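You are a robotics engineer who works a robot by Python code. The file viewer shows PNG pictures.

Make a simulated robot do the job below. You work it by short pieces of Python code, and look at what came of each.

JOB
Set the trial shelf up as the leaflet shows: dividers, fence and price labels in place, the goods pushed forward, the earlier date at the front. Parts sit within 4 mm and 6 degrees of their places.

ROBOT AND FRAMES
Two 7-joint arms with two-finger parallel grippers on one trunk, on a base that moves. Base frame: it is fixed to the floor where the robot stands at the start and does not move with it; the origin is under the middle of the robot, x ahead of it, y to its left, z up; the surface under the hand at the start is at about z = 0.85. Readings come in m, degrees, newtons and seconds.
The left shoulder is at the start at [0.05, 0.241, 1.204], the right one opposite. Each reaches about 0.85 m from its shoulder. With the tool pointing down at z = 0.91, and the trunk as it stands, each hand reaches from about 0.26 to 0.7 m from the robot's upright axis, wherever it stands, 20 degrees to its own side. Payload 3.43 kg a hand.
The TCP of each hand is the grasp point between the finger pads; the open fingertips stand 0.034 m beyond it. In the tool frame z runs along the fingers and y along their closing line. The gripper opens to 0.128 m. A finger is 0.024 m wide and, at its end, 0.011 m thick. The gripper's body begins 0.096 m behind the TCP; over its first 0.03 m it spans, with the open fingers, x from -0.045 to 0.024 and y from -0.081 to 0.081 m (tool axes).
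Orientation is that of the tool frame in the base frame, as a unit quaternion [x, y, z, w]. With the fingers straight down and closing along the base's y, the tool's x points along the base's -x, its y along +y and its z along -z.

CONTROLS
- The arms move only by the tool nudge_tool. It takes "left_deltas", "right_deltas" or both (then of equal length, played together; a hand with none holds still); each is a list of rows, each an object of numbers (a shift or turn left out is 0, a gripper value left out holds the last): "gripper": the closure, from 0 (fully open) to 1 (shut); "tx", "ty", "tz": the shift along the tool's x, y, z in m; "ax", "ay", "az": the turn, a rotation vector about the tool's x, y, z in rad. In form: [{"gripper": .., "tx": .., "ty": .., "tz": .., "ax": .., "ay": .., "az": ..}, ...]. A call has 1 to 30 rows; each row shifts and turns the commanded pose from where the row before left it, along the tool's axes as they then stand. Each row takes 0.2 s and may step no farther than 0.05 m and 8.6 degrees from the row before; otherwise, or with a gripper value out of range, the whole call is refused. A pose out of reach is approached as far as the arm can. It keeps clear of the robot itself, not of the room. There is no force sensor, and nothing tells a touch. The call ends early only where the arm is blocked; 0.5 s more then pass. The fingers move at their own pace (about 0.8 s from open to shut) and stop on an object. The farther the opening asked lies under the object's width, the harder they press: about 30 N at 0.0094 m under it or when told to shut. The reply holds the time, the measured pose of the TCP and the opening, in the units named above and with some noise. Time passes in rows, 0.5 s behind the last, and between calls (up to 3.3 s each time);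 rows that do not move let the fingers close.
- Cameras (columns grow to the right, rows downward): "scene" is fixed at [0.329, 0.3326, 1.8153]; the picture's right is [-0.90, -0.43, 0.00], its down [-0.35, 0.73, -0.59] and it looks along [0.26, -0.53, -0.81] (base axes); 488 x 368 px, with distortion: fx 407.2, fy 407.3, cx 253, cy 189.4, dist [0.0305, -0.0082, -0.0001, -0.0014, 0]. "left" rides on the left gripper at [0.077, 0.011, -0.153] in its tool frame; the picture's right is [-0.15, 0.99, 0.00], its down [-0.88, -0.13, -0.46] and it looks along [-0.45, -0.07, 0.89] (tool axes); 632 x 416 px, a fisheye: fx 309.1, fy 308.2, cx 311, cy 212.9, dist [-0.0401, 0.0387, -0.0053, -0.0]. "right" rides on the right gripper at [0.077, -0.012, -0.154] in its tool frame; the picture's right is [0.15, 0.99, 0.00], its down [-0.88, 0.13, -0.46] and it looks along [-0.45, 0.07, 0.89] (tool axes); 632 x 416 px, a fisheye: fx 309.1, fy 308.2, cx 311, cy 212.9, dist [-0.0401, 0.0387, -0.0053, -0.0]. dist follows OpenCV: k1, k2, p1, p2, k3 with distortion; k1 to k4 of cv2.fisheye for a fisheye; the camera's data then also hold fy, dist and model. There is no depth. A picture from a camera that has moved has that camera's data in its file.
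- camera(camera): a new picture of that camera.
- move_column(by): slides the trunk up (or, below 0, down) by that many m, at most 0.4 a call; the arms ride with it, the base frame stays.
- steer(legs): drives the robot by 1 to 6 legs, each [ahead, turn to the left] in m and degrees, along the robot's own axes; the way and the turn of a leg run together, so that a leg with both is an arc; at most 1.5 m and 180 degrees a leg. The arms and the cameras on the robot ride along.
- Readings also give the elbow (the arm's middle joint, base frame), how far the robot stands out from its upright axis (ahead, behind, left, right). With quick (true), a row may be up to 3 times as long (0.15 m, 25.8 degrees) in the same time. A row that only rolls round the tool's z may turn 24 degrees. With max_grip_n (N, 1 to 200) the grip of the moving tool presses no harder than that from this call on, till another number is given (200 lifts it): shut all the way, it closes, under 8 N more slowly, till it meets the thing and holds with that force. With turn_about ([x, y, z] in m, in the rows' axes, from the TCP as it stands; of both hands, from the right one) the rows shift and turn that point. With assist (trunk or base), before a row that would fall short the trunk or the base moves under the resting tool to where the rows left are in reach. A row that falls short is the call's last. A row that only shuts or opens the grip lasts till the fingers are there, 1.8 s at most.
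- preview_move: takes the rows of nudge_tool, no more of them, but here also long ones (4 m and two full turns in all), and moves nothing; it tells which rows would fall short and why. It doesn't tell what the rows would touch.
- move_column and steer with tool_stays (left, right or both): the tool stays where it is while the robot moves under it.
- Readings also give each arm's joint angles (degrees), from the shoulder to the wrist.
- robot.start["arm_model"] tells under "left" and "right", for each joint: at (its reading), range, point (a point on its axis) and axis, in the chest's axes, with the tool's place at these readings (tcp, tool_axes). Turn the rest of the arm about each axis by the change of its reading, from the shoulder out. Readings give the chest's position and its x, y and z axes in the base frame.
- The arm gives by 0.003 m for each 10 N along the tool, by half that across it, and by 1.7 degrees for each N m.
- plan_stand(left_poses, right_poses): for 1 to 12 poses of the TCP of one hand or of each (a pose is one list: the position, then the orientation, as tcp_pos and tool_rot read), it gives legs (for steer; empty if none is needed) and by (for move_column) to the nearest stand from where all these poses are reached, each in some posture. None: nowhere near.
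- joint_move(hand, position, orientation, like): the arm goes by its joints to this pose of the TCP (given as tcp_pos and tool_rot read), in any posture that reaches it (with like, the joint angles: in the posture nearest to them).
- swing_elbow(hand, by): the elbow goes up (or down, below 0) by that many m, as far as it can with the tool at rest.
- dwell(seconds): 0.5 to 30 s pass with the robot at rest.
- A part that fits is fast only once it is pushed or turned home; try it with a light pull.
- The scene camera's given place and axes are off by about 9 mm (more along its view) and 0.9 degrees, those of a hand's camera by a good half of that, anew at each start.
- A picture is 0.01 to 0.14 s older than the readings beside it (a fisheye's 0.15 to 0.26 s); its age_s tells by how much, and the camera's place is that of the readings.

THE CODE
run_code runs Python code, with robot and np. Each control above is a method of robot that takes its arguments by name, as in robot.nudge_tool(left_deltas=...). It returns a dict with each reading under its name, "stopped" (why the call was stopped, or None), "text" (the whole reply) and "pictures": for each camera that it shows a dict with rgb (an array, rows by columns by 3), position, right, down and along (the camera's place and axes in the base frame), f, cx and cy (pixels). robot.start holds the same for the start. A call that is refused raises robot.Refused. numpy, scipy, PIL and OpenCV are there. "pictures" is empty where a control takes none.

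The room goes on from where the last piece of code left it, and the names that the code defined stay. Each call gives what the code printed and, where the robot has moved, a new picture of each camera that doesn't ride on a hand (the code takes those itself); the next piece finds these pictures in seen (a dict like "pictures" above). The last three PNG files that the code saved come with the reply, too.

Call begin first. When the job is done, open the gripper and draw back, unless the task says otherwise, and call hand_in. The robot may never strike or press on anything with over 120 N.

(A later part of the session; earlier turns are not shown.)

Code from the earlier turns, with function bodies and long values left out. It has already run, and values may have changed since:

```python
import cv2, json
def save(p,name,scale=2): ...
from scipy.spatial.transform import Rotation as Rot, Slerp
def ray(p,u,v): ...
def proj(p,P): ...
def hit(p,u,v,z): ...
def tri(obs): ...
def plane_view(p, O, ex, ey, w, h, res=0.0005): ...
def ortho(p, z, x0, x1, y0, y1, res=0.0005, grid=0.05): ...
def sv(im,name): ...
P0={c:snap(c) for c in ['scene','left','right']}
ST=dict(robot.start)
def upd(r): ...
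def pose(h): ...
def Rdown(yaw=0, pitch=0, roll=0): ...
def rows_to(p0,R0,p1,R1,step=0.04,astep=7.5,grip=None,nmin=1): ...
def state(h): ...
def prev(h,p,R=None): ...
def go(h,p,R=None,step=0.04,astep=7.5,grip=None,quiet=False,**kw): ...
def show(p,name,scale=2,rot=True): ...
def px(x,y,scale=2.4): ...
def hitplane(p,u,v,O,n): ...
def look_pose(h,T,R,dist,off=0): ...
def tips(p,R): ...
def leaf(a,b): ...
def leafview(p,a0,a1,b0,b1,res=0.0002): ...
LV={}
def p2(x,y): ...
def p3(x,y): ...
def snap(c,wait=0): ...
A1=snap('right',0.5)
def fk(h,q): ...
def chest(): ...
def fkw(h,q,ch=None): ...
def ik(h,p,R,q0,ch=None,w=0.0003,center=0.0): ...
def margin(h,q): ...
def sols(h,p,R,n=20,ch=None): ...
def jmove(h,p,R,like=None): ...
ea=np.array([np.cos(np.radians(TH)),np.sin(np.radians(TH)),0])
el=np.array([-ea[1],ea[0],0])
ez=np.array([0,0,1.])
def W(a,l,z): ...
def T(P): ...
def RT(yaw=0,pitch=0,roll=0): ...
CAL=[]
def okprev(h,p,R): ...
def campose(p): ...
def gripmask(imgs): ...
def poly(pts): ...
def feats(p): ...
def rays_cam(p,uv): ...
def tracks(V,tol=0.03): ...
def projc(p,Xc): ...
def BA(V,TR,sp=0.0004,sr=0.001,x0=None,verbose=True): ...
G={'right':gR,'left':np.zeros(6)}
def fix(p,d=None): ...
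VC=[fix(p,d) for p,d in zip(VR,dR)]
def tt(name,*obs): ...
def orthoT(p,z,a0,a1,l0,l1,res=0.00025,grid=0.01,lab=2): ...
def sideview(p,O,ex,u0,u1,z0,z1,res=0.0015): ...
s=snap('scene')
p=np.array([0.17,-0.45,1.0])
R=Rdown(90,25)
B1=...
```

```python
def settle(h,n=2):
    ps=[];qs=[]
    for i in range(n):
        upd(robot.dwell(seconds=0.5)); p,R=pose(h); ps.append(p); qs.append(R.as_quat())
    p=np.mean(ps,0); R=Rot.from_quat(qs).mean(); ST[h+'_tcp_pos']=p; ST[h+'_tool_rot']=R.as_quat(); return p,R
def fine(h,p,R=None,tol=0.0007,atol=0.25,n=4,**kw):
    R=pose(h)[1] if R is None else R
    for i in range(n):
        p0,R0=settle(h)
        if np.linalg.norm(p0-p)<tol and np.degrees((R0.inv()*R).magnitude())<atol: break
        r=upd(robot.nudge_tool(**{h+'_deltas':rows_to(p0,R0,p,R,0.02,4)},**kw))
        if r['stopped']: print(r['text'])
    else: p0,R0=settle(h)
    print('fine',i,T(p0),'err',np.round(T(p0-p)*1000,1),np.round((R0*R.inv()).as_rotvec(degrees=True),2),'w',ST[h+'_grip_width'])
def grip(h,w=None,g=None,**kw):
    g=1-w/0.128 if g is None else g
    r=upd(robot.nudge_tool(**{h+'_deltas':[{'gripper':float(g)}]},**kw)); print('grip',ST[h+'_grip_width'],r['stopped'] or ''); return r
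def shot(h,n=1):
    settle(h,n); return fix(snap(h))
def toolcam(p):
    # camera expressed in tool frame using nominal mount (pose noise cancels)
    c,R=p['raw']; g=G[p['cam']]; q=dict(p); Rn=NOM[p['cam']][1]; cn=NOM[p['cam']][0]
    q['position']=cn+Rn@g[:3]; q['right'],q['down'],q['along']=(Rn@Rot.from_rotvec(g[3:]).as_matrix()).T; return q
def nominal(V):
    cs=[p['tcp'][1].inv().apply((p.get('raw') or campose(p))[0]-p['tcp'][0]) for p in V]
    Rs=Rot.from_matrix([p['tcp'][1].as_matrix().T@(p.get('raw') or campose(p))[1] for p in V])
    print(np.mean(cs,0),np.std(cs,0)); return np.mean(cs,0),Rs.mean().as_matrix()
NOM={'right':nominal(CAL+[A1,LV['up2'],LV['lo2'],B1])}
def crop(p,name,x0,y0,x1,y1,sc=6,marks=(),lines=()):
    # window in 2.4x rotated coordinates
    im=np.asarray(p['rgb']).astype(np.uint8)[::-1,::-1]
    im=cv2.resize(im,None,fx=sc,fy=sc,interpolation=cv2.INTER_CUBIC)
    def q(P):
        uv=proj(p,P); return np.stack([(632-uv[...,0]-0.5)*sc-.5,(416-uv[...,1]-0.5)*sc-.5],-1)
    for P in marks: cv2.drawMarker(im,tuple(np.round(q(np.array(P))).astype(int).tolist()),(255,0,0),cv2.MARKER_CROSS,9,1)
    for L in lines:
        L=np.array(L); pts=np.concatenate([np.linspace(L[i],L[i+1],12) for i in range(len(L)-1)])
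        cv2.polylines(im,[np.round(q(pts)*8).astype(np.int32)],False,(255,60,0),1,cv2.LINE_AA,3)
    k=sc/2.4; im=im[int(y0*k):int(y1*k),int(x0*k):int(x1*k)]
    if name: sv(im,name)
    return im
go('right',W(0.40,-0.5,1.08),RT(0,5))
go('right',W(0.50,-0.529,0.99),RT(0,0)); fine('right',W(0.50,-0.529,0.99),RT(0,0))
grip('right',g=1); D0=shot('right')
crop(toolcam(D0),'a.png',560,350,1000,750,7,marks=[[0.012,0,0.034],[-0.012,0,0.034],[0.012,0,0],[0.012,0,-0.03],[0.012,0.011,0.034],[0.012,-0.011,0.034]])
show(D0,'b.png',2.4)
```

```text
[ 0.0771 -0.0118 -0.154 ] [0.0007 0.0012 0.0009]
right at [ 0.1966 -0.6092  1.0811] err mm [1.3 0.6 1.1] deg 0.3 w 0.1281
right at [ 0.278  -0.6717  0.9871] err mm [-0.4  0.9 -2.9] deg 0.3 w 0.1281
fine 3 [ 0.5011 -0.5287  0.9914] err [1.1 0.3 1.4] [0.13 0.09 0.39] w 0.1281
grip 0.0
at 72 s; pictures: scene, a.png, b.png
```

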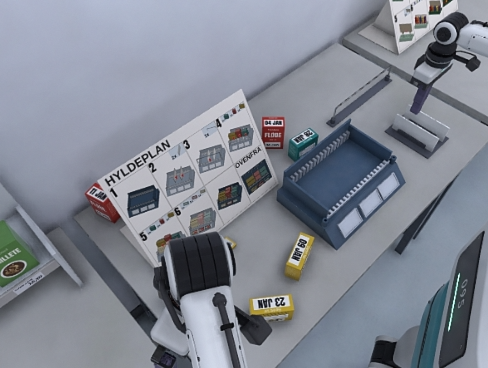

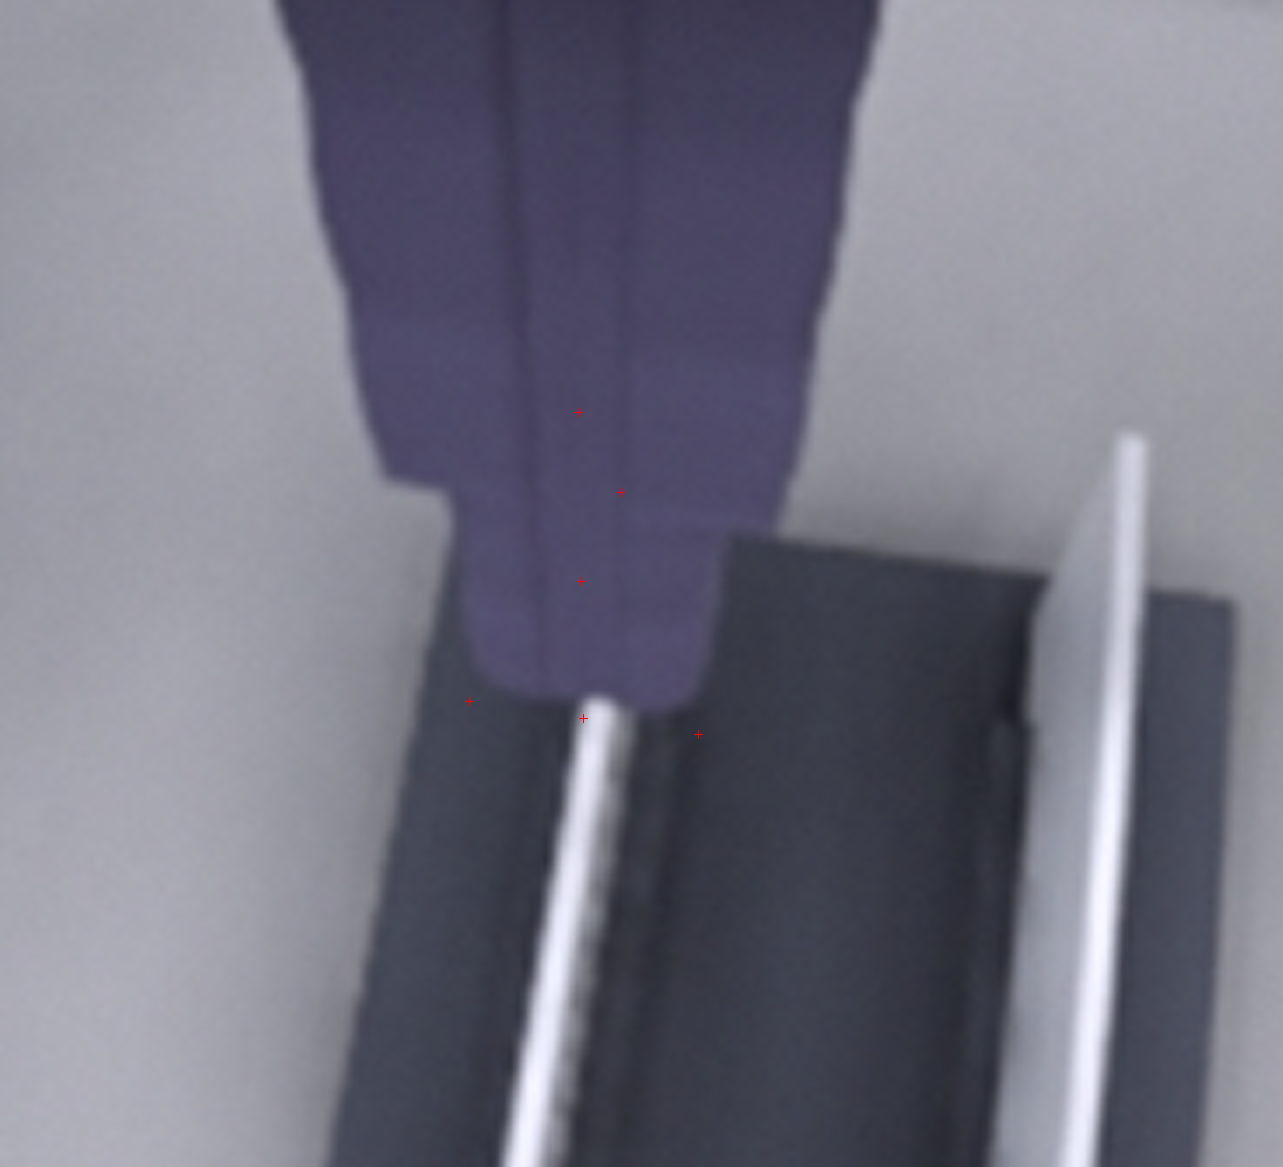

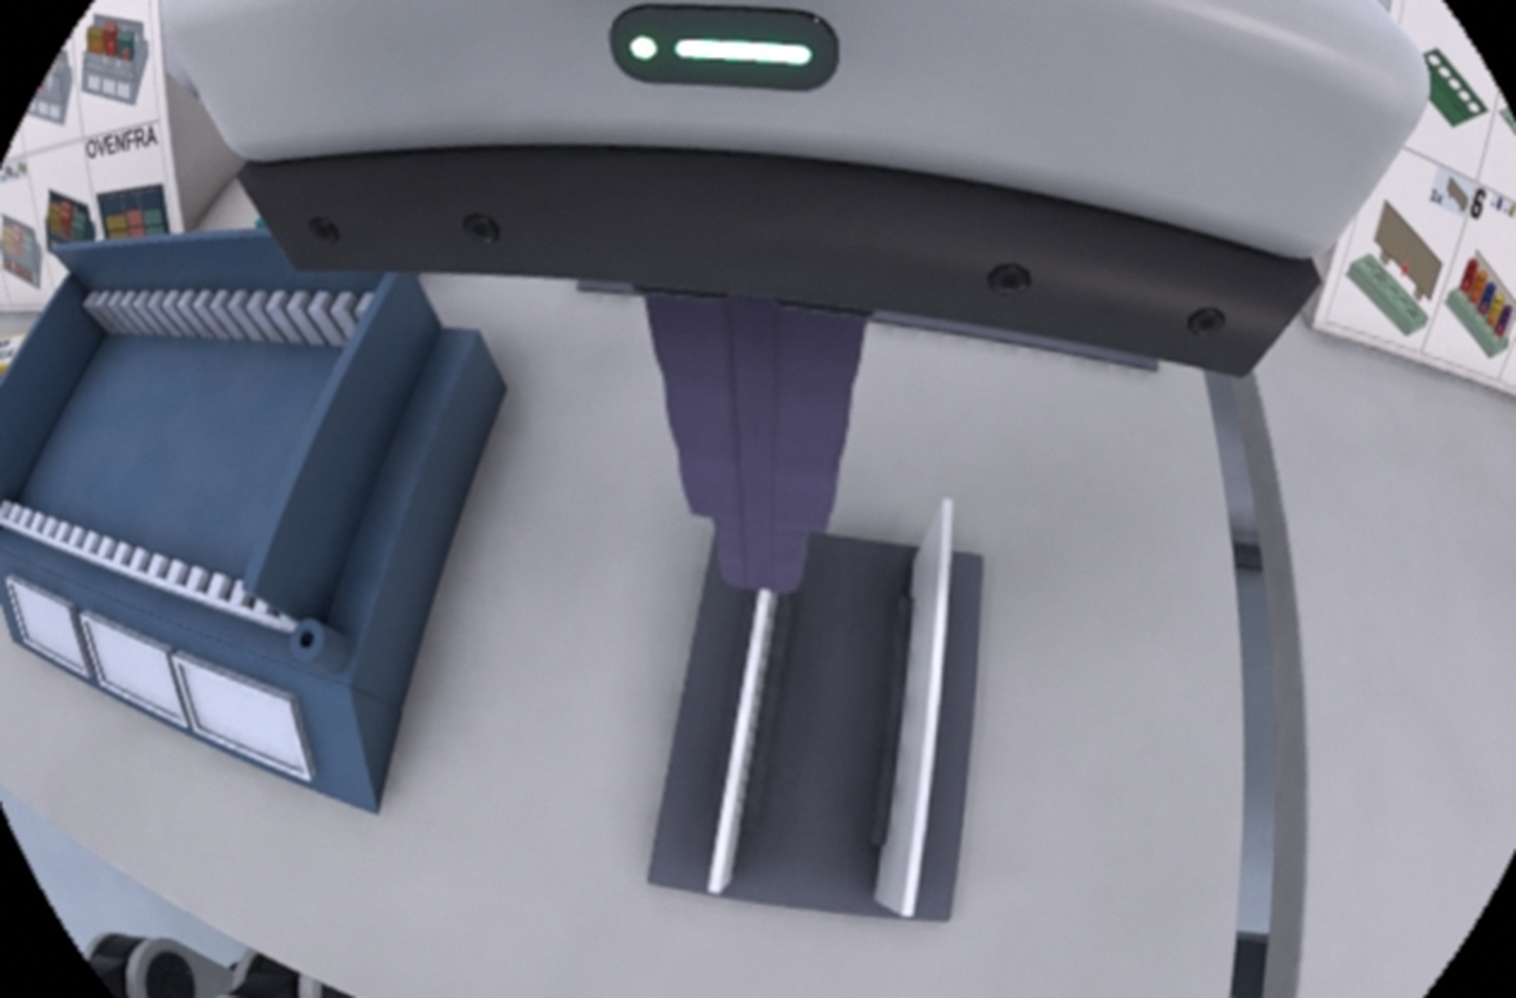

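```python
def rd(h,n):
    o=[]
    for i in range(n):
        upd(robot.dwell(seconds=0.5)); p,R=pose(h); pf,Rf,_=fkw(h,ST[h+'_joint angles'])
        o.append(np.r_[T(p)*1000,(R*RT().inv()).as_rotvec(degrees=True),T(pf)*1000])
    return np.array(o)
o=rd('right',10); print(o.mean(0),o.std(0))
for d in [dict(tx=0),dict(tx=0),dict(ty=0.001),dict(ty=0.001),dict(ty=-0.001),dict(ty=-0.001),dict(tx=0.002),dict(tx=-0.002)]:
    upd(robot.nudge_tool(right_deltas=[d])); o=rd('right',5); print(d,np.round(o.mean(0),2))
```

```text
[ 501.0238 -528.7876  991.5       0.1427    0.0786    0.3364  501.5703 -529.9589  989.1094] [0.0439 0.0421 0.     0.0276 0.04   0.0564 0.     0.     0.    ]
{'tx': 0} [ 501.02 -528.82  991.5     0.12    0.      0.37  501.57 -529.96  989.11]
{'tx': 0} [ 501.01 -528.8   991.5     0.11    0.1     0.28  501.57 -529.96  989.11]
{'ty': 0.001} [ 501.58 -526.49  988.82    0.12    0.02    0.33  501.82 -528.31  988.89]
{'ty': 0.001} [ 501.07 -526.55  989.2     0.11   -0.02    0.28  501.85 -527.21  988.74]
{'ty': -0.001} [ 501.17 -526.99  989.66    0.1    -0.07    0.28  501.76 -528.37  988.73]
{'ty': -0.001} [ 501.55 -528.81  989.86    0.13    0.09    0.46  501.63 -529.69  988.71]
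{'tx': 0.002} [ 498.35 -528.9   989.72    0.18    0.08    0.37  499.7  -528.93  988.84]
{'tx': -0.002} [ 501.61 -528.58  990.62    0.18    0.08    0.3   501.21 -529.68  988.71]
at 101 s; pictures: scene
```

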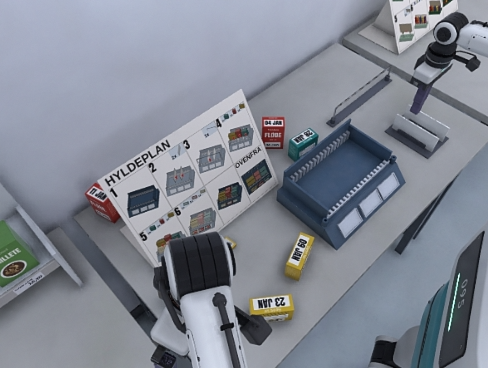

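```python
EST={}
def est_reset(h): p,R=pose(h); EST[h]=[p,R,0.9**2,0.12**2]
def est_meas(h,p,R,sp=0.9,sr=0.12):
    e=EST[h]; d=np.linalg.norm(p-e[0])*1000; dr=(R*e[1].inv()).as_rotvec()
    if d>4.0: e[2]+=d**2
    if np.degrees(np.linalg.norm(dr))>0.6: e[3]+=np.degrees(np.linalg.norm(dr))**2
    k=e[2]/(e[2]+sp**2); e[0]=e[0]+k*(p-e[0]); e[2]*=1-k
    k=e[3]/(e[3]+sr**2); e[1]=Rot.from_rotvec(k*dr)*e[1]; e[3]*=1-k
def mv(h,p,R=None,step=0.04,astep=7.5,grip=None,quiet=False,cam=True,**kw):
    p=np.asarray(p,float); p0,R0=EST[h][:2]; R=R0 if R is None else R
    rows=rows_to(p0,R0,p,R,step,astep,grip); st=None
    for i in range(0,len(rows),30):
        r=upd(robot.nudge_tool(**{h+'_deltas':rows[i:i+30]},**kw))
        if r['stopped'] or 'out of reach' in r['text']: print('STOPPED',r['text']); st=1; break
    upd(robot.dwell(seconds=0.5))
    if st: est_reset(h); return False
    d=np.linalg.norm(p-p0)*1000+np.degrees((R0.inv()*R).magnitude())*3
    e=EST[h]; e[0]=p.copy(); e[1]=R; e[2]+=0.15**2+min(d*0.008,1.0)**2; e[3]+=0.02**2+min(d*0.0015,0.2)**2
    pm,Rm=pose(h); est_meas(h,pm,Rm)
    if cam and h in NOM:
        c,Rc=campose(snap(h)); Rt=Rot.from_matrix(Rc@NOM[h][1].T); est_meas(h,c-Rt.apply(NOM[h][0]),Rt,0.7,0.08)
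    if not quiet: print(h,'est',T(e[0]),'err',np.round(T(e[0]-p)*1000,1),np.round((e[1]*R.inv()).as_rotvec(degrees=True),2),'read',np.round(T(pm-p)*1000,1),'w',ST[h+'_grip_width'])
    return True
def mv2(h,p,R=None,**kw):
    R=EST[h][1] if R is None else R
    ok=mv(h,p,R,quiet=True,**kw)
    return ok and mv(h,p,R,**kw)
def shot(h):
    p=snap(h); e=EST[h]; Rm=e[1].as_matrix(); p['rawread']=campose(p)
    p['raw']=(e[0]+Rm@NOM[h][0],Rm@NOM[h][1]); p['est']=(e[0].copy(),e[1]); return fix(p)
est_reset('right'); est_reset('left')
grip('right',w=0.034)
mv2('right',W(0.476,-0.529,0.975),RT()); D1=shot('right')
sv(np.hstack([orthoT(D1,0.9165,0.39,0.57,-0.61,-0.50,0.0002),orthoT(D0,0.9165,0.39,0.57,-0.61,-0.50,0.0002),orthoT(VC[1],0.9165,0.39,0.57,-0.61,-0.50,0.0002)]),'a.png')
```

```text
grip 0.0338 
right est [ 0.4763 -0.529   0.9746] err [ 0.3  0.  -0.4] [-0.12 -0.1  -0.06] read [ 0.9 -1.1 -0.7] w 0.0338
at 104 s; pictures: scene, a.png
```

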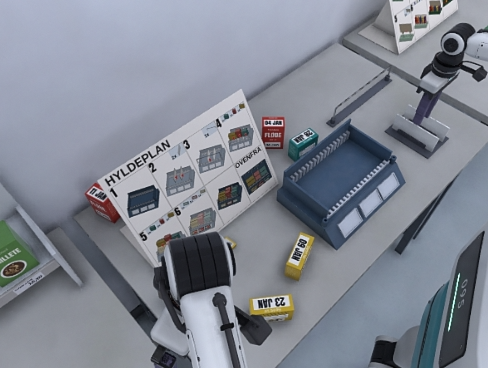

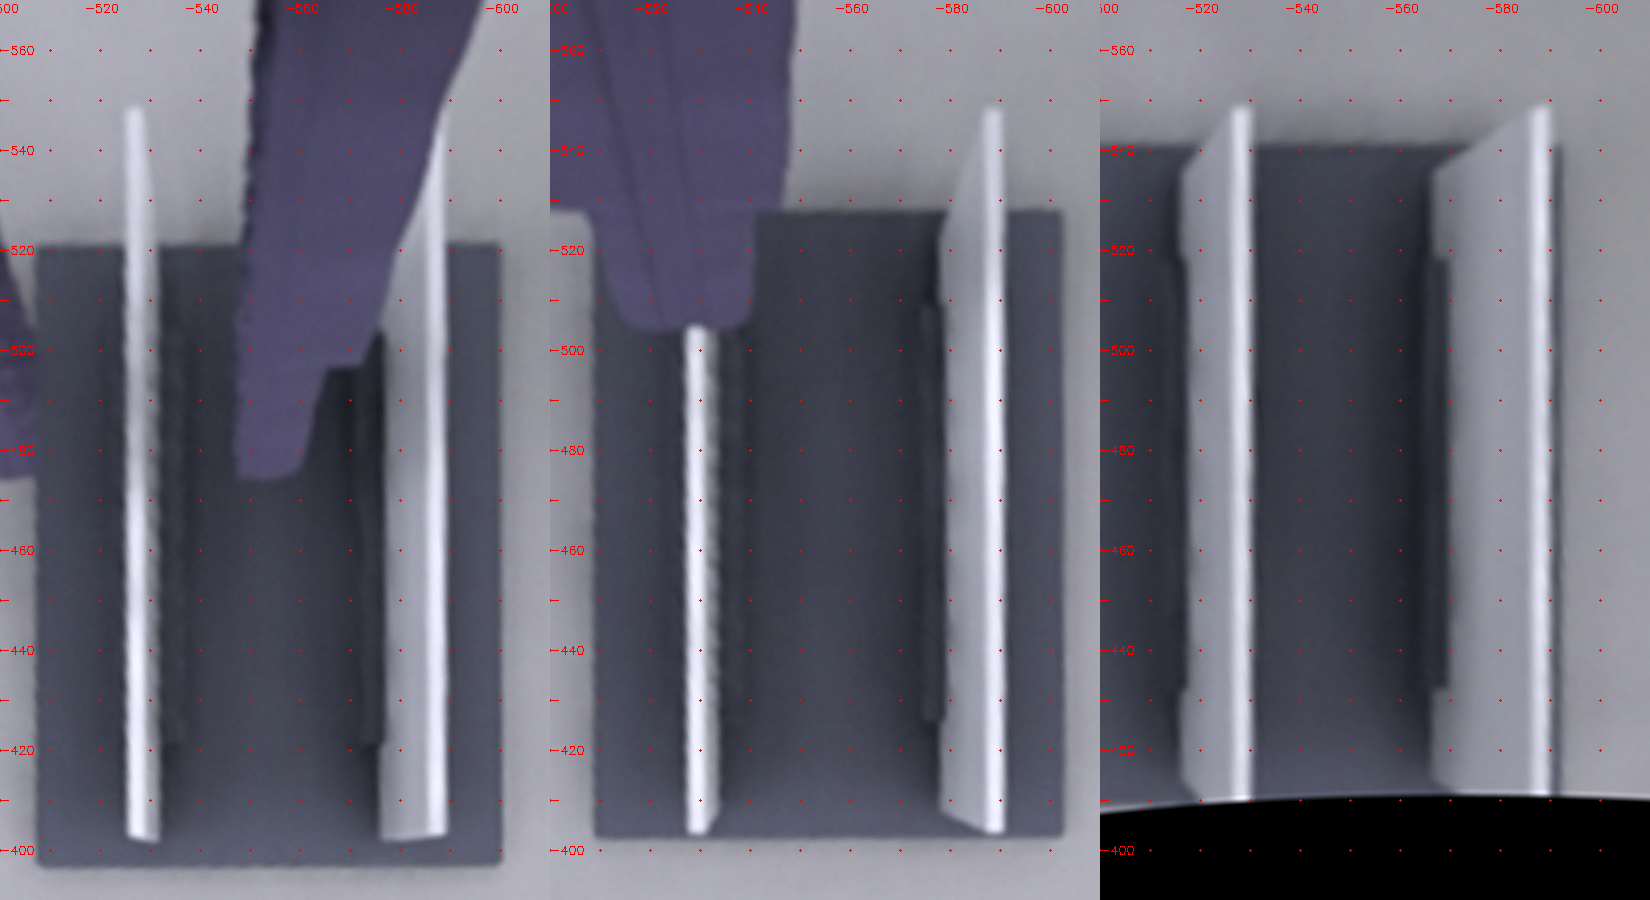

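```python
def line_l(p,z,a,l0,w=0.006):
    im=plane_view(p,W(a+0.01,l0+w,z),-el,-ea,2*w,0.02,0.0001).astype(float).mean((0,2))
    x=np.clip(im-(im.min()+0.6*(im.max()-im.min())),0,None); return l0+w-0.0001*(x@np.arange(len(x)))/x.sum()
def edge_a(p,z,a0,l,w=0.006):
    im=plane_view(p,W(a0+w,l+0.01,z),-el,-ea,0.02,2*w,0.0001).astype(float).mean((1,2))
    g=np.abs(np.gradient(im))**3; return a0+w-0.0001*(g@np.arange(len(g)))/g.sum()
ref=dict(D1); cmd=np.zeros(3)
for d in [None,dict(ty=0.001),dict(ty=0.001),dict(ty=-0.001),dict(ty=-0.001),dict(ty=-0.001),dict(ty=0.001),dict(tx=0.001),dict(tx=-0.001),dict(tz=0.001),dict(tz=-0.001)]:
    if d: upd(robot.nudge_tool(right_deltas=[d])); cmd+=[-d.get('tx',0),d.get('ty',0),-d.get('tz',0)]
    upd(robot.dwell(seconds=0.5)); q=snap('right'); ref['rgb']=q['rgb']
    c,Rc=campose(q); Rt=Rc@NOM['right'][1].T; p0=W(0.476,-0.529,0.975)
    l1=line_l(ref,0.9165,0.43,-0.527); l2=line_l(ref,0.9165,0.43,-0.587)
    print('cmd',cmd*1000,'vis a,l,dz',np.round([-(edge_a(ref,0.9165,0.397,-0.555)-0.397)*1000,-(l1+0.527)*1000,(0.06/(l1-l2)-1)*212],2),'tcp',np.round(T(pose('right')[0]-p0)*1000,1),'cam',np.round(T(c-Rt@NOM['right'][0]-p0)*1000,1),'fk',np.round(T(fkw('right',ST['right_joint angles'])[0]-p0)*1000,1))
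```

```text
cmd [0. 0. 0.] vis a,l,dz [0.57 0.2  1.25] tcp [ 1.  -1.3 -0.7] cam [ 0.7  0.4 -1. ] fk [ 0.6 -1.7 -1.7]
cmd [0. 1. 0.] vis a,l,dz [0.57 1.49 1.16] tcp [ 0.6  0.7 -0.6] cam [-1.1  1.3 -1. ] fk [ 0.1 -0.6 -1.6]
cmd [0. 2. 0.] vis a,l,dz [0.54 1.44 1.11] tcp [ 0.6  0.7 -0.7] cam [-1.1  1.3 -1. ] fk [ 0.1 -0.6 -1.6]
cmd [0. 1. 0.] vis a,l,dz [0.57 1.49 1.14] tcp [ 0.7  0.8 -0.7] cam [-1.   1.4 -1. ] fk [ 0.1 -0.6 -1.6]
cmd [0. 0. 0.] vis a,l,dz [0.55 0.02 1.36] tcp [ 0.4 -1.7 -0.5] cam [-0.5  0.2 -1.2] fk [ 0.6 -1.7 -1.7]
cmd [ 0. -1.  0.] vis a,l,dz [ 0.46 -0.06  1.26] tcp [ 0.1 -1.9 -0.9] cam [-1.8 -2.4 -0.2] fk [-0.2 -2.8 -1.4]
cmd [0. 0. 0.] vis a,l,dz [-0.04  0.45  1.  ] tcp [-0.5 -0.2 -1.6] cam [-1.2 -2.3 -1.1] fk [-0.4 -1.1 -1.7]
cmd [-1.  0.  0.] vis a,l,dz [-1.19  0.34  1.26] tcp [-3.2 -0.3 -0.9] cam [-1.9 -1.  -0.3] fk [-2.  -1.3 -1.9]
cmd [0. 0. 0.] vis a,l,dz [-0.06  0.43  1.17] tcp [-1.2 -0.4 -1.6] cam [-2.  -1.4 -0.4] fk [-0.4 -1.1 -1.7]
cmd [ 0.  0. -1.] vis a,l,dz [-0.6  -0.3   0.17] tcp [-1.5 -1.4 -1.5] cam [-2.2 -1.9 -1.6] fk [-1.  -1.8 -2.8]
cmd [0. 0. 0.] vis a,l,dz [-0.15  0.45  1.04] tcp [ 0.2 -1.  -1.8] cam [-1.3 -0.5  0.4] fk [-0.4 -1.1 -1.7]
at 114 s; pictures: scene
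```

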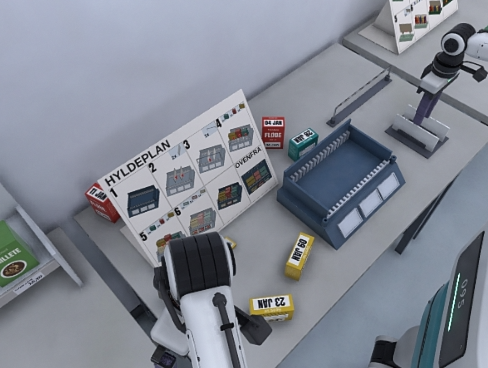

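```python
mv('right',W(0.476,-0.5277,0.922),RT(),step=0.015); D2=shot('right')
tc=toolcam(D2)
def toolview(p,z,x0,x1,y0,y1,res=0.0002,grid=0.01):
    # plane z=const in tool frame; up = -x, left = +y
    im=plane_view(toolcam(p),[x0,y1,z],[0,-1,0],[1,0,0],y1-y0,x1-x0,res).copy()
    for i in range(int(np.ceil(x0/grid)),int(x1/grid)+1):
        r=int(round((i*grid-x0)/res)); cv2.putText(im,'%d'%round(i*grid*1000),(2,r+4),0,0.4,(255,0,0),1)
        for j in range(int(np.ceil(y0/grid)),int(y1/grid)+1):
            c=int(round((y1-j*grid)/res)); cv2.circle(im,(c,r),1,(255,0,0),-1)
    for j in range(int(np.ceil(y0/grid)),int(y1/grid)+1):
        if j%2==0: cv2.putText(im,'%d'%round(j*grid*1000),(int(round((y1-j*grid)/res))-8,12),0,0.4,(255,0,0),1)
    return im
sv(toolview(D2,0.922-0.9165,-0.085,0.085,-0.04,0.04),'a.png'); show(D2,'b.png',2)
```

```text
right est [ 0.4755 -0.5286  0.9217] err [-0.5 -0.9 -0.3] [-0.21 -0.1  -0.12] read [-1.3 -0.8 -0.5] w 0.0338
at 116 s; pictures: scene, a.png, b.png
```

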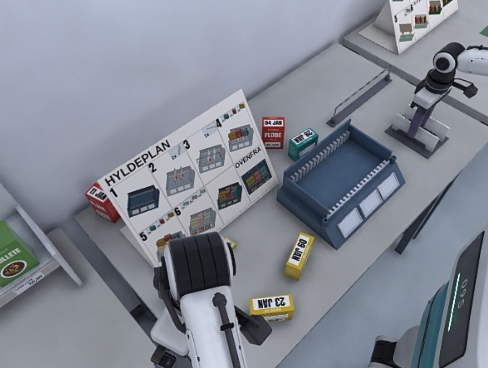

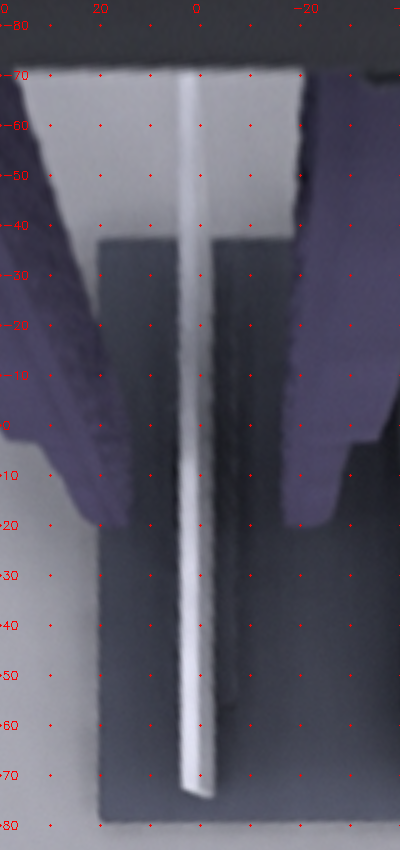

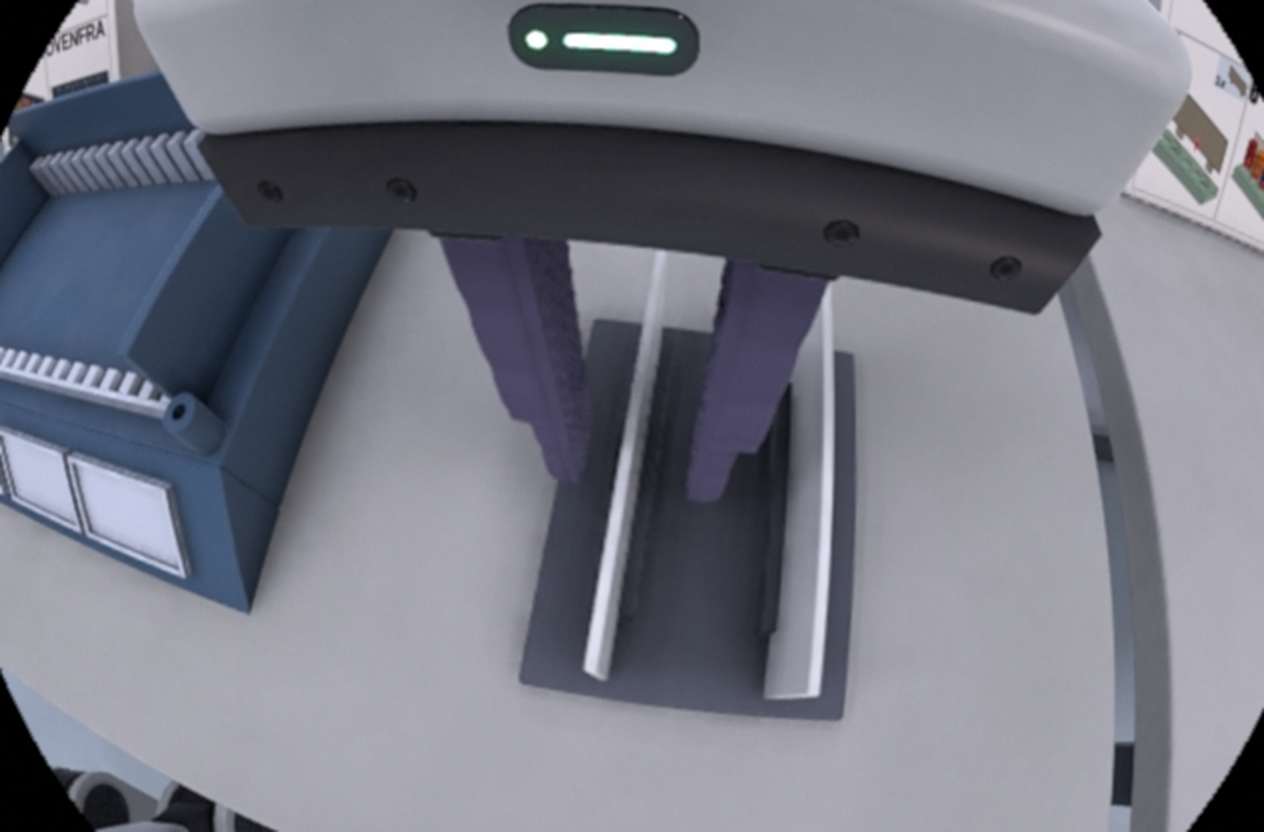

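```python
def rel(h,dx=0,dy=0,dz=0,**kw):
    p,R=EST[h][:2]; return mv(h,p+R.apply([dx,dy,dz]),R,**kw)
def relW(h,da=0,dl=0,dz=0,**kw):
    p,R=EST[h][:2]; return mv(h,p+W(da,dl,dz),R,**kw)
rel('right',dy=0.0018)
grip('right',g=1,max_grip_n=30); D3=shot('right')
relW('right',dz=0.03,step=0.006); D4=shot('right')
relW('right',dz=0.09,step=0.02); D5=shot('right')
sv(np.hstack([toolview(D,0.922-0.9165,-0.085,0.085,-0.04,0.04) for D in (D3,D4,D5)]),'a.png'); show(D5,'b.png',2)
```

```text
right est [ 0.4757 -0.527   0.9214] err [ 0.2 -0.3 -0.3] [0.18 0.05 0.02] read [ 0.8 -0.3 -0.7] w 0.0338
grip 0.0025 
right est [ 0.4752 -0.5272  0.9513] err [-0.5 -0.2 -0.1] [ 0.11  0.04 -0.01] read [ 0.2 -0.7  0.5] w 0.0025
right est [ 0.475  -0.527   1.0416] err [-0.3  0.2  0.3] [0.07 0.05 0.03] read [-0.5  0.3  0.8] w 0.0025
at 122 s; pictures: scene, a.png, b.png
```

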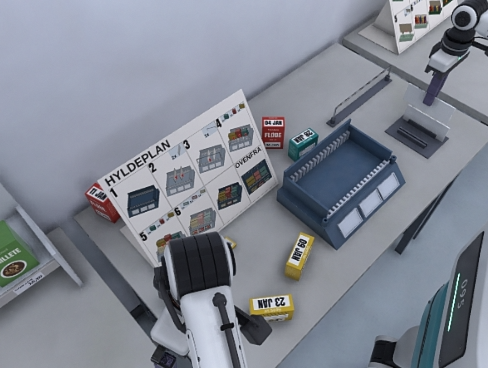

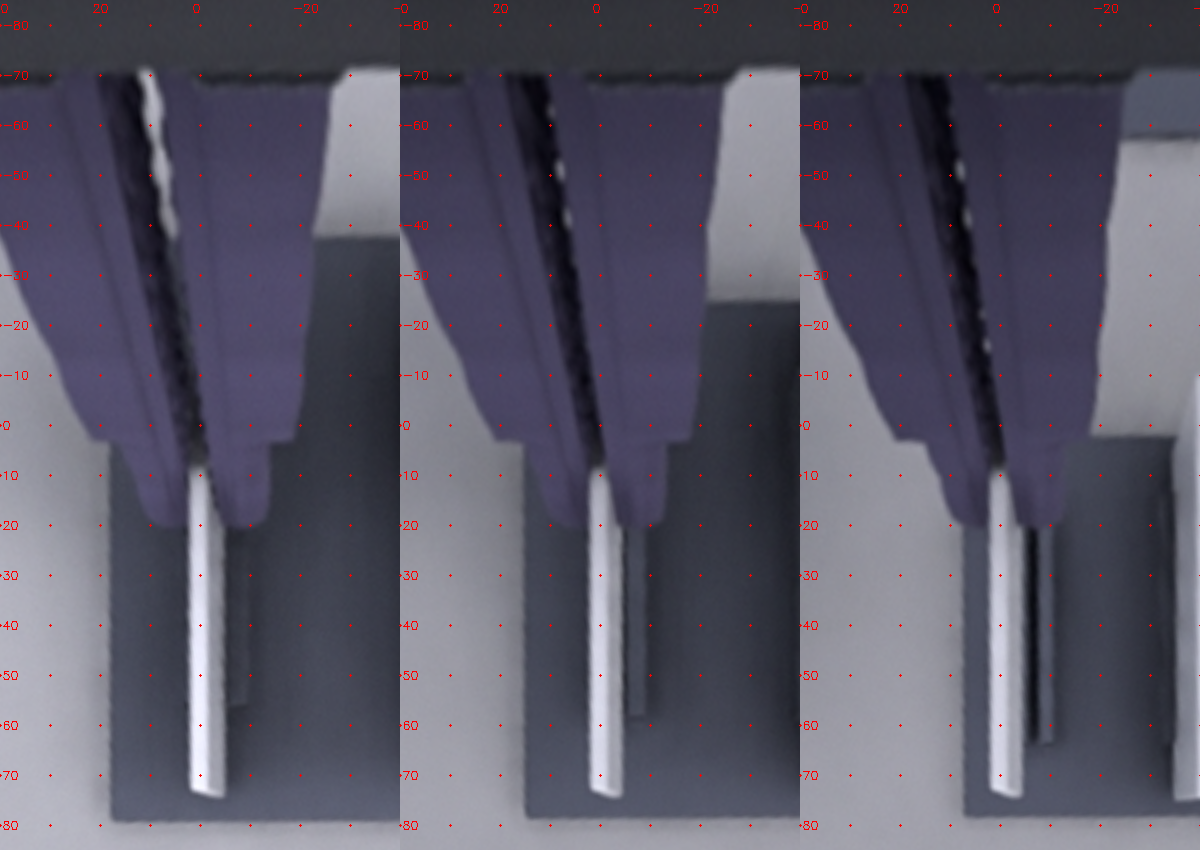

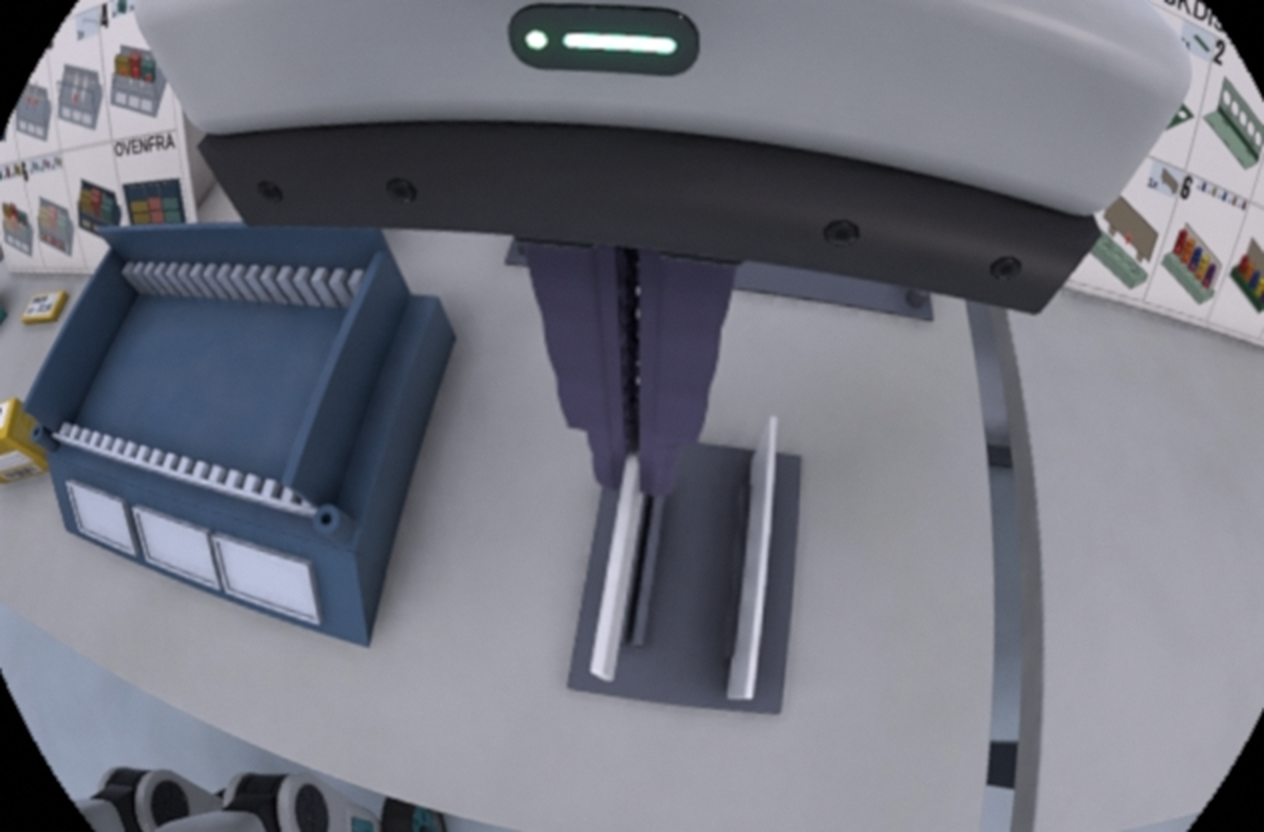

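```python
def gray(im): return im.astype(np.float32).mean(2)
def patch(p,z,a0,a1,l0,l1,res=0.0002): return gray(plane_view(p,W(a1,l1,z),-el,-ea,l1-l0,a1-a0,res))
def match(p,ref,z,a0,a1,l0,l1,m=0.006,res=0.0002):
    t=patch(ref,z,a0,a1,l0,l1,res); s=patch(p,z,a0-m,a1+m,l0-m,l1+m,res)
    c=cv2.matchTemplate(s,t,cv2.TM_CCOEFF_NORMED); i,j=np.unravel_index(c.argmax(),c.shape)
    return np.round([(m-i*res)*1000,(m-j*res)*1000,c.max()],2)   # apparent shift da, dl in mm
def shelfchk(p,ref=None):
    ref=ref or VC[9]
    for l0,l1 in [(-0.16,-0.125),(-0.245,-0.205),(-0.305,-0.275)]:
        print(' l',l0,l1,'front',match(p,ref,0.913,0.453,0.472,l0,l1),'rear',match(p,VC[0],0.932,0.592,0.607,l0,l1))
mv('right',W(0.476,-0.527,1.06),RT(),quiet=True)
mv2('right',W(0.529,-0.189,1.06),RT()); D6=shot('right'); shelfchk(D6)
mv2('right',W(0.529,-0.189,1.008),RT(),step=0.012); D7=shot('right'); shelfchk(D7)
sv(np.vstack([orthoT(D7,0.913,0.44,0.49,-0.385,-0.055),orthoT(D7,0.932,0.57,0.62,-0.385,-0.055)]),'a.png'); show(D7,'b.png',2.4)
```

```text
right est [ 0.5283 -0.1891  1.0596] err [-0.7 -0.1 -0.4] [-0.04 -0.02 -0.1 ] read [-1.2  0.1 -1.2] w 0.0025
 l -0.16 -0.125 front [0.   1.4  0.98] rear [-0.2  2.4  0.6]
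 l -0.245 -0.205 front [0.2  1.4  0.98] rear [0.2 2.  0.8]
 l -0.305 -0.275 front [0.2  1.4  0.98] rear [0.   1.2  0.97]
right est [ 0.5285 -0.1889  1.0082] err [-0.5  0.1  0.2] [-0.06  0.03 -0.09] read [-1.4 -0.1  0.6] w 0.0025
 l -0.16 -0.125 front [1.   1.   0.98] rear [0.4  1.4  0.54]
 l -0.245 -0.205 front [1.   1.   0.98] rear [1.2  1.   0.78]
 l -0.305 -0.275 front [1.   1.   0.97] rear [1.   0.8  0.97]
at 130 s; pictures: scene, a.png, b.png
```

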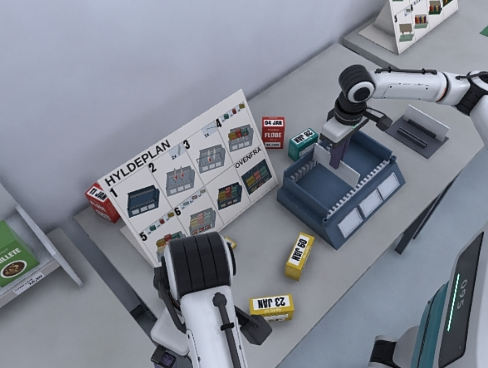

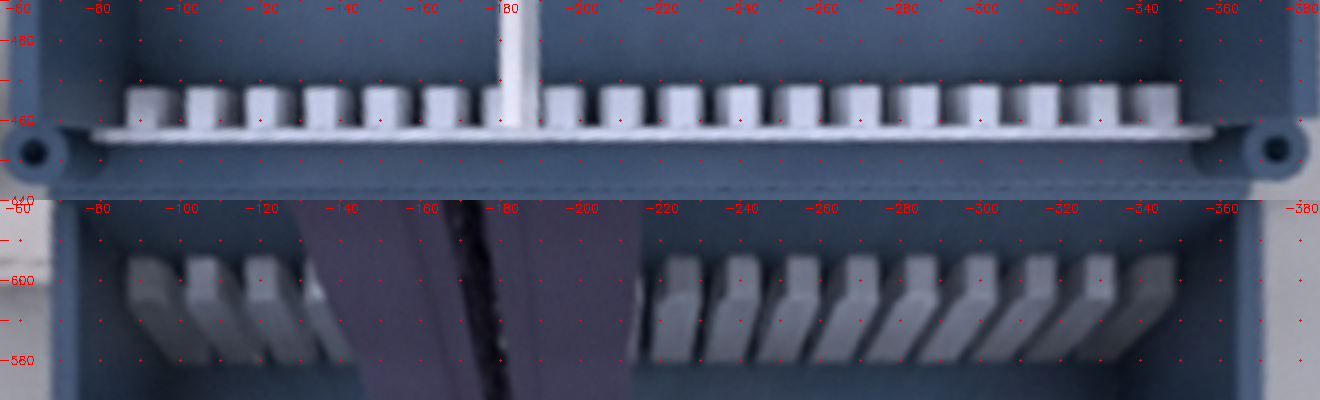

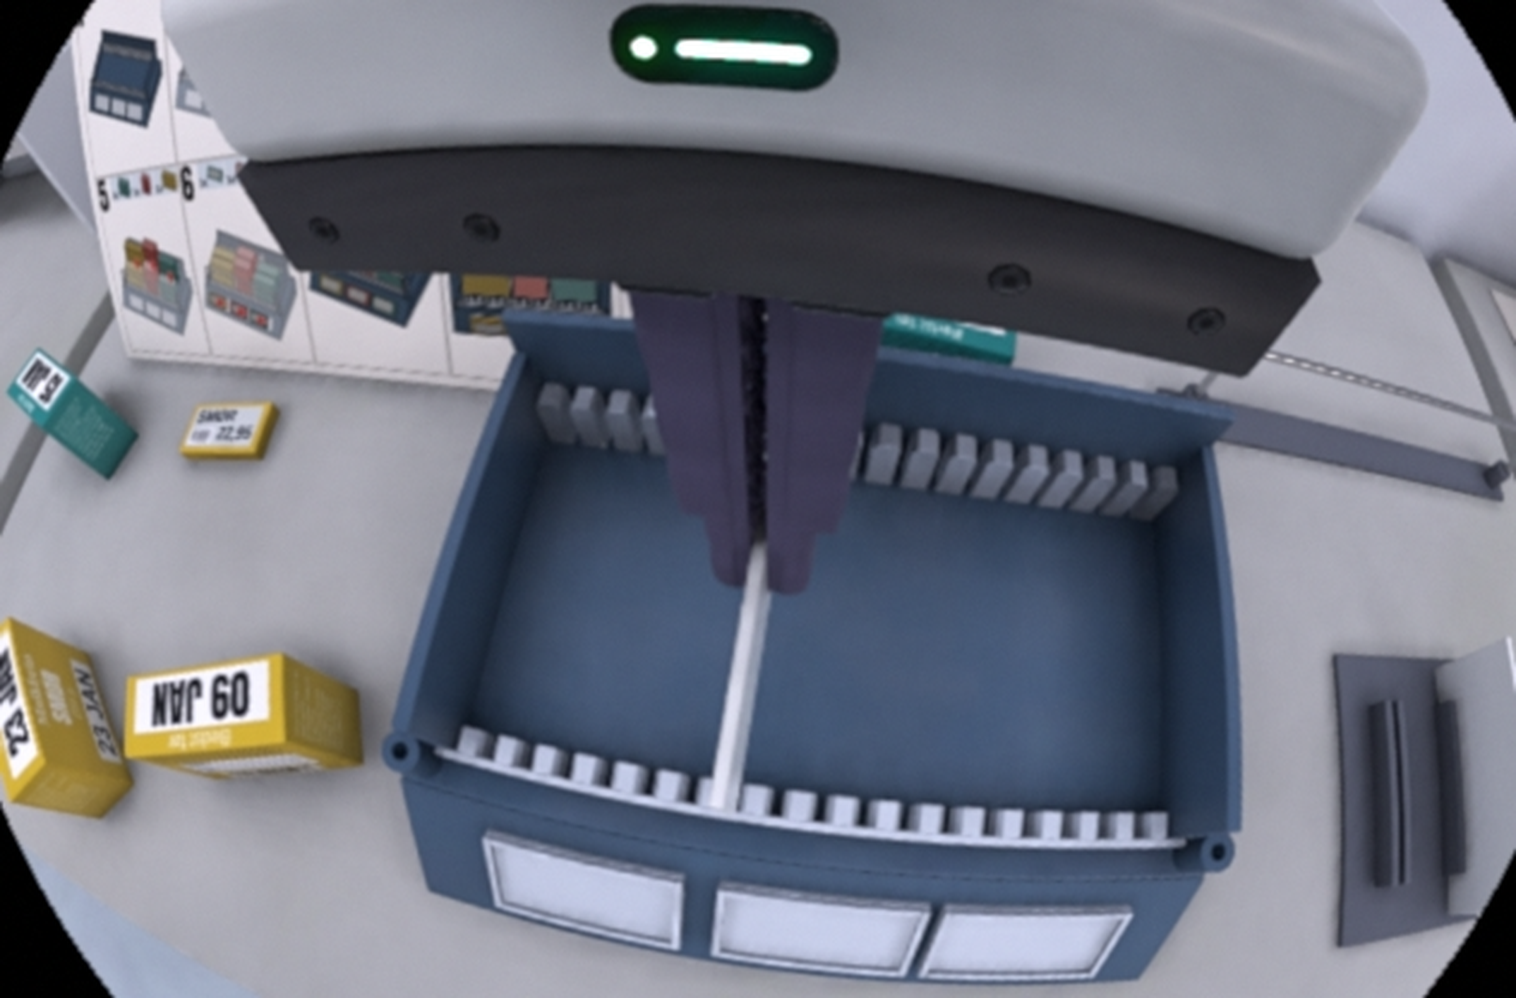

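```python
def vfix(h,p,wins=[(-0.16,-0.125),(-0.245,-0.205),(-0.305,-0.275)],ref=None):
    o=np.array([match(p,ref or VC[9],0.913,0.453,0.472,*w) for w in wins]); print(o)
    o=o[o[:,2]>0.85]; d=o[:,:2].mean(0)/1000
    EST[h][0]=EST[h][0]-W(d[0],d[1],0); EST[h][2]=0.2**2; print('true',T(EST[h][0]))
vfix('right',D7)
mv('right',W(0.5314,-0.189,1.002),RT(),step=0.005); D8=shot('right'); vfix('right',D8)
mv('right',W(0.5314,-0.189,0.982),RT(),step=0.004); D8=shot('right'); vfix('right',D8)
crop(D8,'a.png',560,680,900,900,9)
sv(toolview(D8,0.922-0.9165,-0.02,0.095,-0.04,0.04),'b.png')
```

```text
[[1.   1.   0.98]
 [1.   1.   0.98]
 [1.   1.   0.97]]
true [ 0.5275 -0.1899  1.0082]
right est [ 0.5315 -0.1888  1.0019] err [ 0.1  0.2 -0.1] [-0.06  0.01 -0.02] read [ 0.7  1.6 -0.7] w 0.0025
[[-0.2  -0.4   0.98]
 [ 0.   -0.4   0.97]
 [ 0.2  -0.4   0.97]]
true [ 0.5315 -0.1884  1.0019]
right est [ 0.5316 -0.1891  0.9821] err [ 0.2 -0.1  0.1] [0.   0.01 0.02] read [1.2 0.5 0. ] w 0.0025
[[-0.2   0.2   0.98]
 [-0.2   0.6   0.96]
 [ 0.    0.6   0.96]]
true [ 0.5317 -0.1895  0.9821]
at 133 s; pictures: scene, a.png, b.png
```

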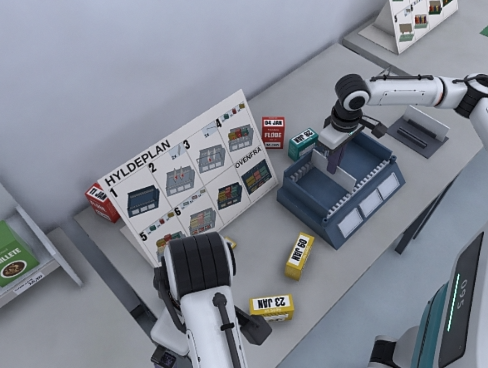

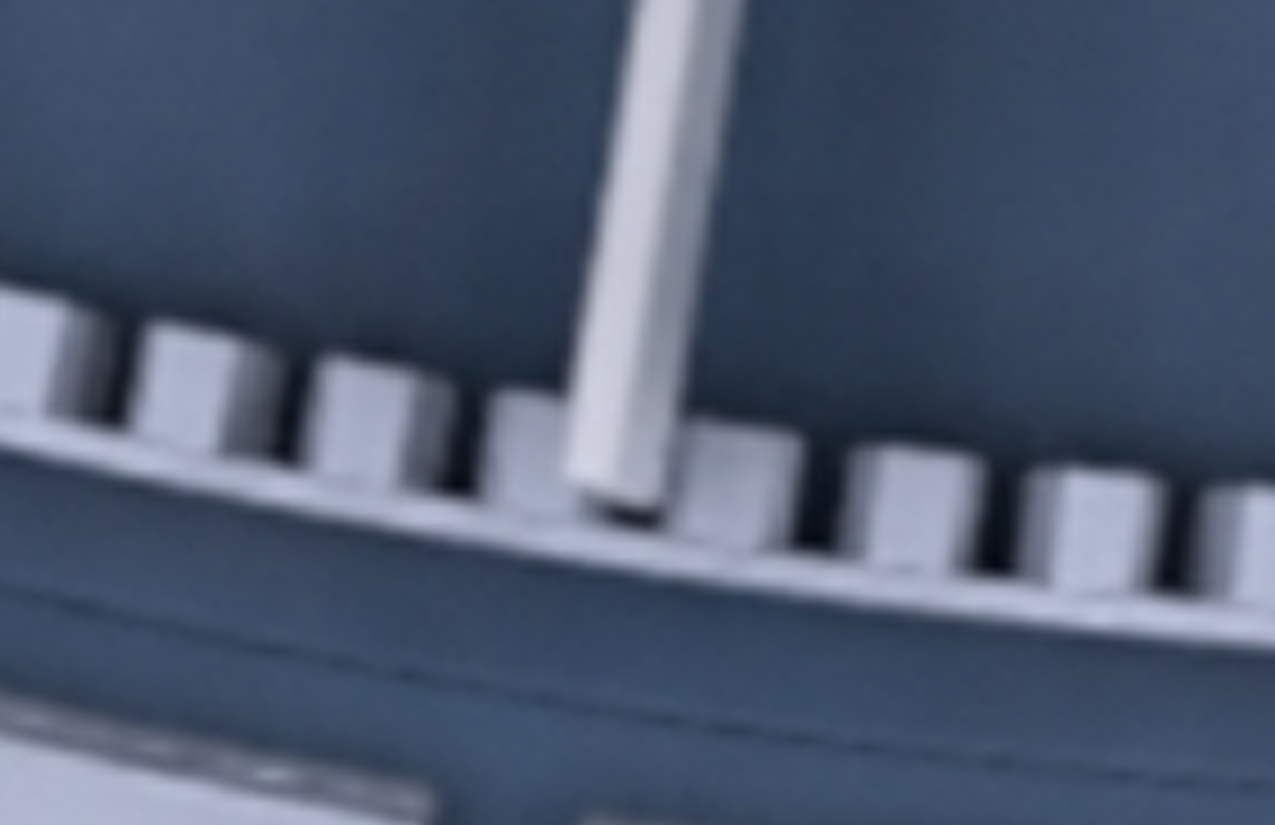

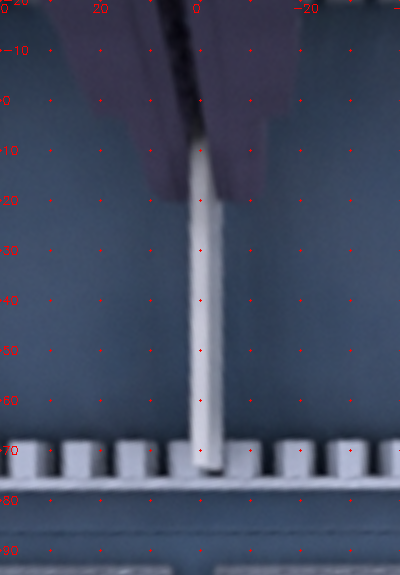

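```python
def cmdrel(h,da=0,dl=0,dz=0,n=1,**kw):
    # pure command offset (table axes), estimate follows the command
    p,R=EST[h][:2]; q=p+W(da,dl,dz)
    r=upd(robot.nudge_tool(**{h+'_deltas':rows_to(p,R,q,R,1,90,nmin=n)},**kw)); EST[h][0]=q
    if r['stopped']: print(r['text'])
    upd(robot.dwell(seconds=0.5))
    c,Rc=campose(snap(h)); Rt=Rc@NOM[h][1].T
    print('cmd',T(q),'tcp',np.round(T(pose(h)[0]-q)*1000,1),'cam',np.round(T(c-Rt@NOM[h][0]-q)*1000,1),'fk',np.round(T(fkw(h,ST[h+'_joint angles'])[0]-q)*1000,1),'rot',np.round((pose(h)[1]*R.inv()).as_rotvec(degrees=True),1),'w',ST[h+'_grip_width'])
cmdrel('right',dl=0.0004,dz=-0.006,n=2)
ims=[]
for dz in [-0.005,-0.004,-0.002,-0.002]:
    cmdrel('right',dz=dz,n=2); D9=shot('right'); ims.append(toolview(D9,0.922-0.9165,-0.02,0.095,-0.03,0.03))
sv(np.hstack(ims),'b.png')
```

```text
cmd [ 0.5317 -0.1891  0.9761] tcp [ 1.4  0.7 -1.1] cam [-0.2  0.5 -0. ] fk [ 0.8  0.3 -0.5] rot [-0.1  0.   0. ] w 0.0025
cmd [ 0.5317 -0.1891  0.9711] tcp [ 0.4  0.5 -0.9] cam [ 1.2  1.2 -0.8] fk [0.9 0.9 0.1] rot [-0.1  0.   0. ] w 0.0025
cmd [ 0.5317 -0.1891  0.9671] tcp [1.  1.1 0.4] cam [0.9 1.7 0.5] fk [0.5 0.8 0.9] rot [ 0.   0.2 -0.1] w 0.0025
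cmd [ 0.5317 -0.1891  0.9651] tcp [1.4 1.  2. ] cam [-0.   1.9  3.4] fk [0.9 1.4 2.7] rot [ 0.2  0.4 -0.1] w 0.0025
cmd [ 0.5317 -0.1891  0.9631] tcp [0.4 1.3 2.9] cam [0.5 0.3 3.4] fk [0.9 1.6 4.7] rot [ 0.1  0.6 -0.1] w 0.0025
at 139 s; pictures: scene, b.png
```

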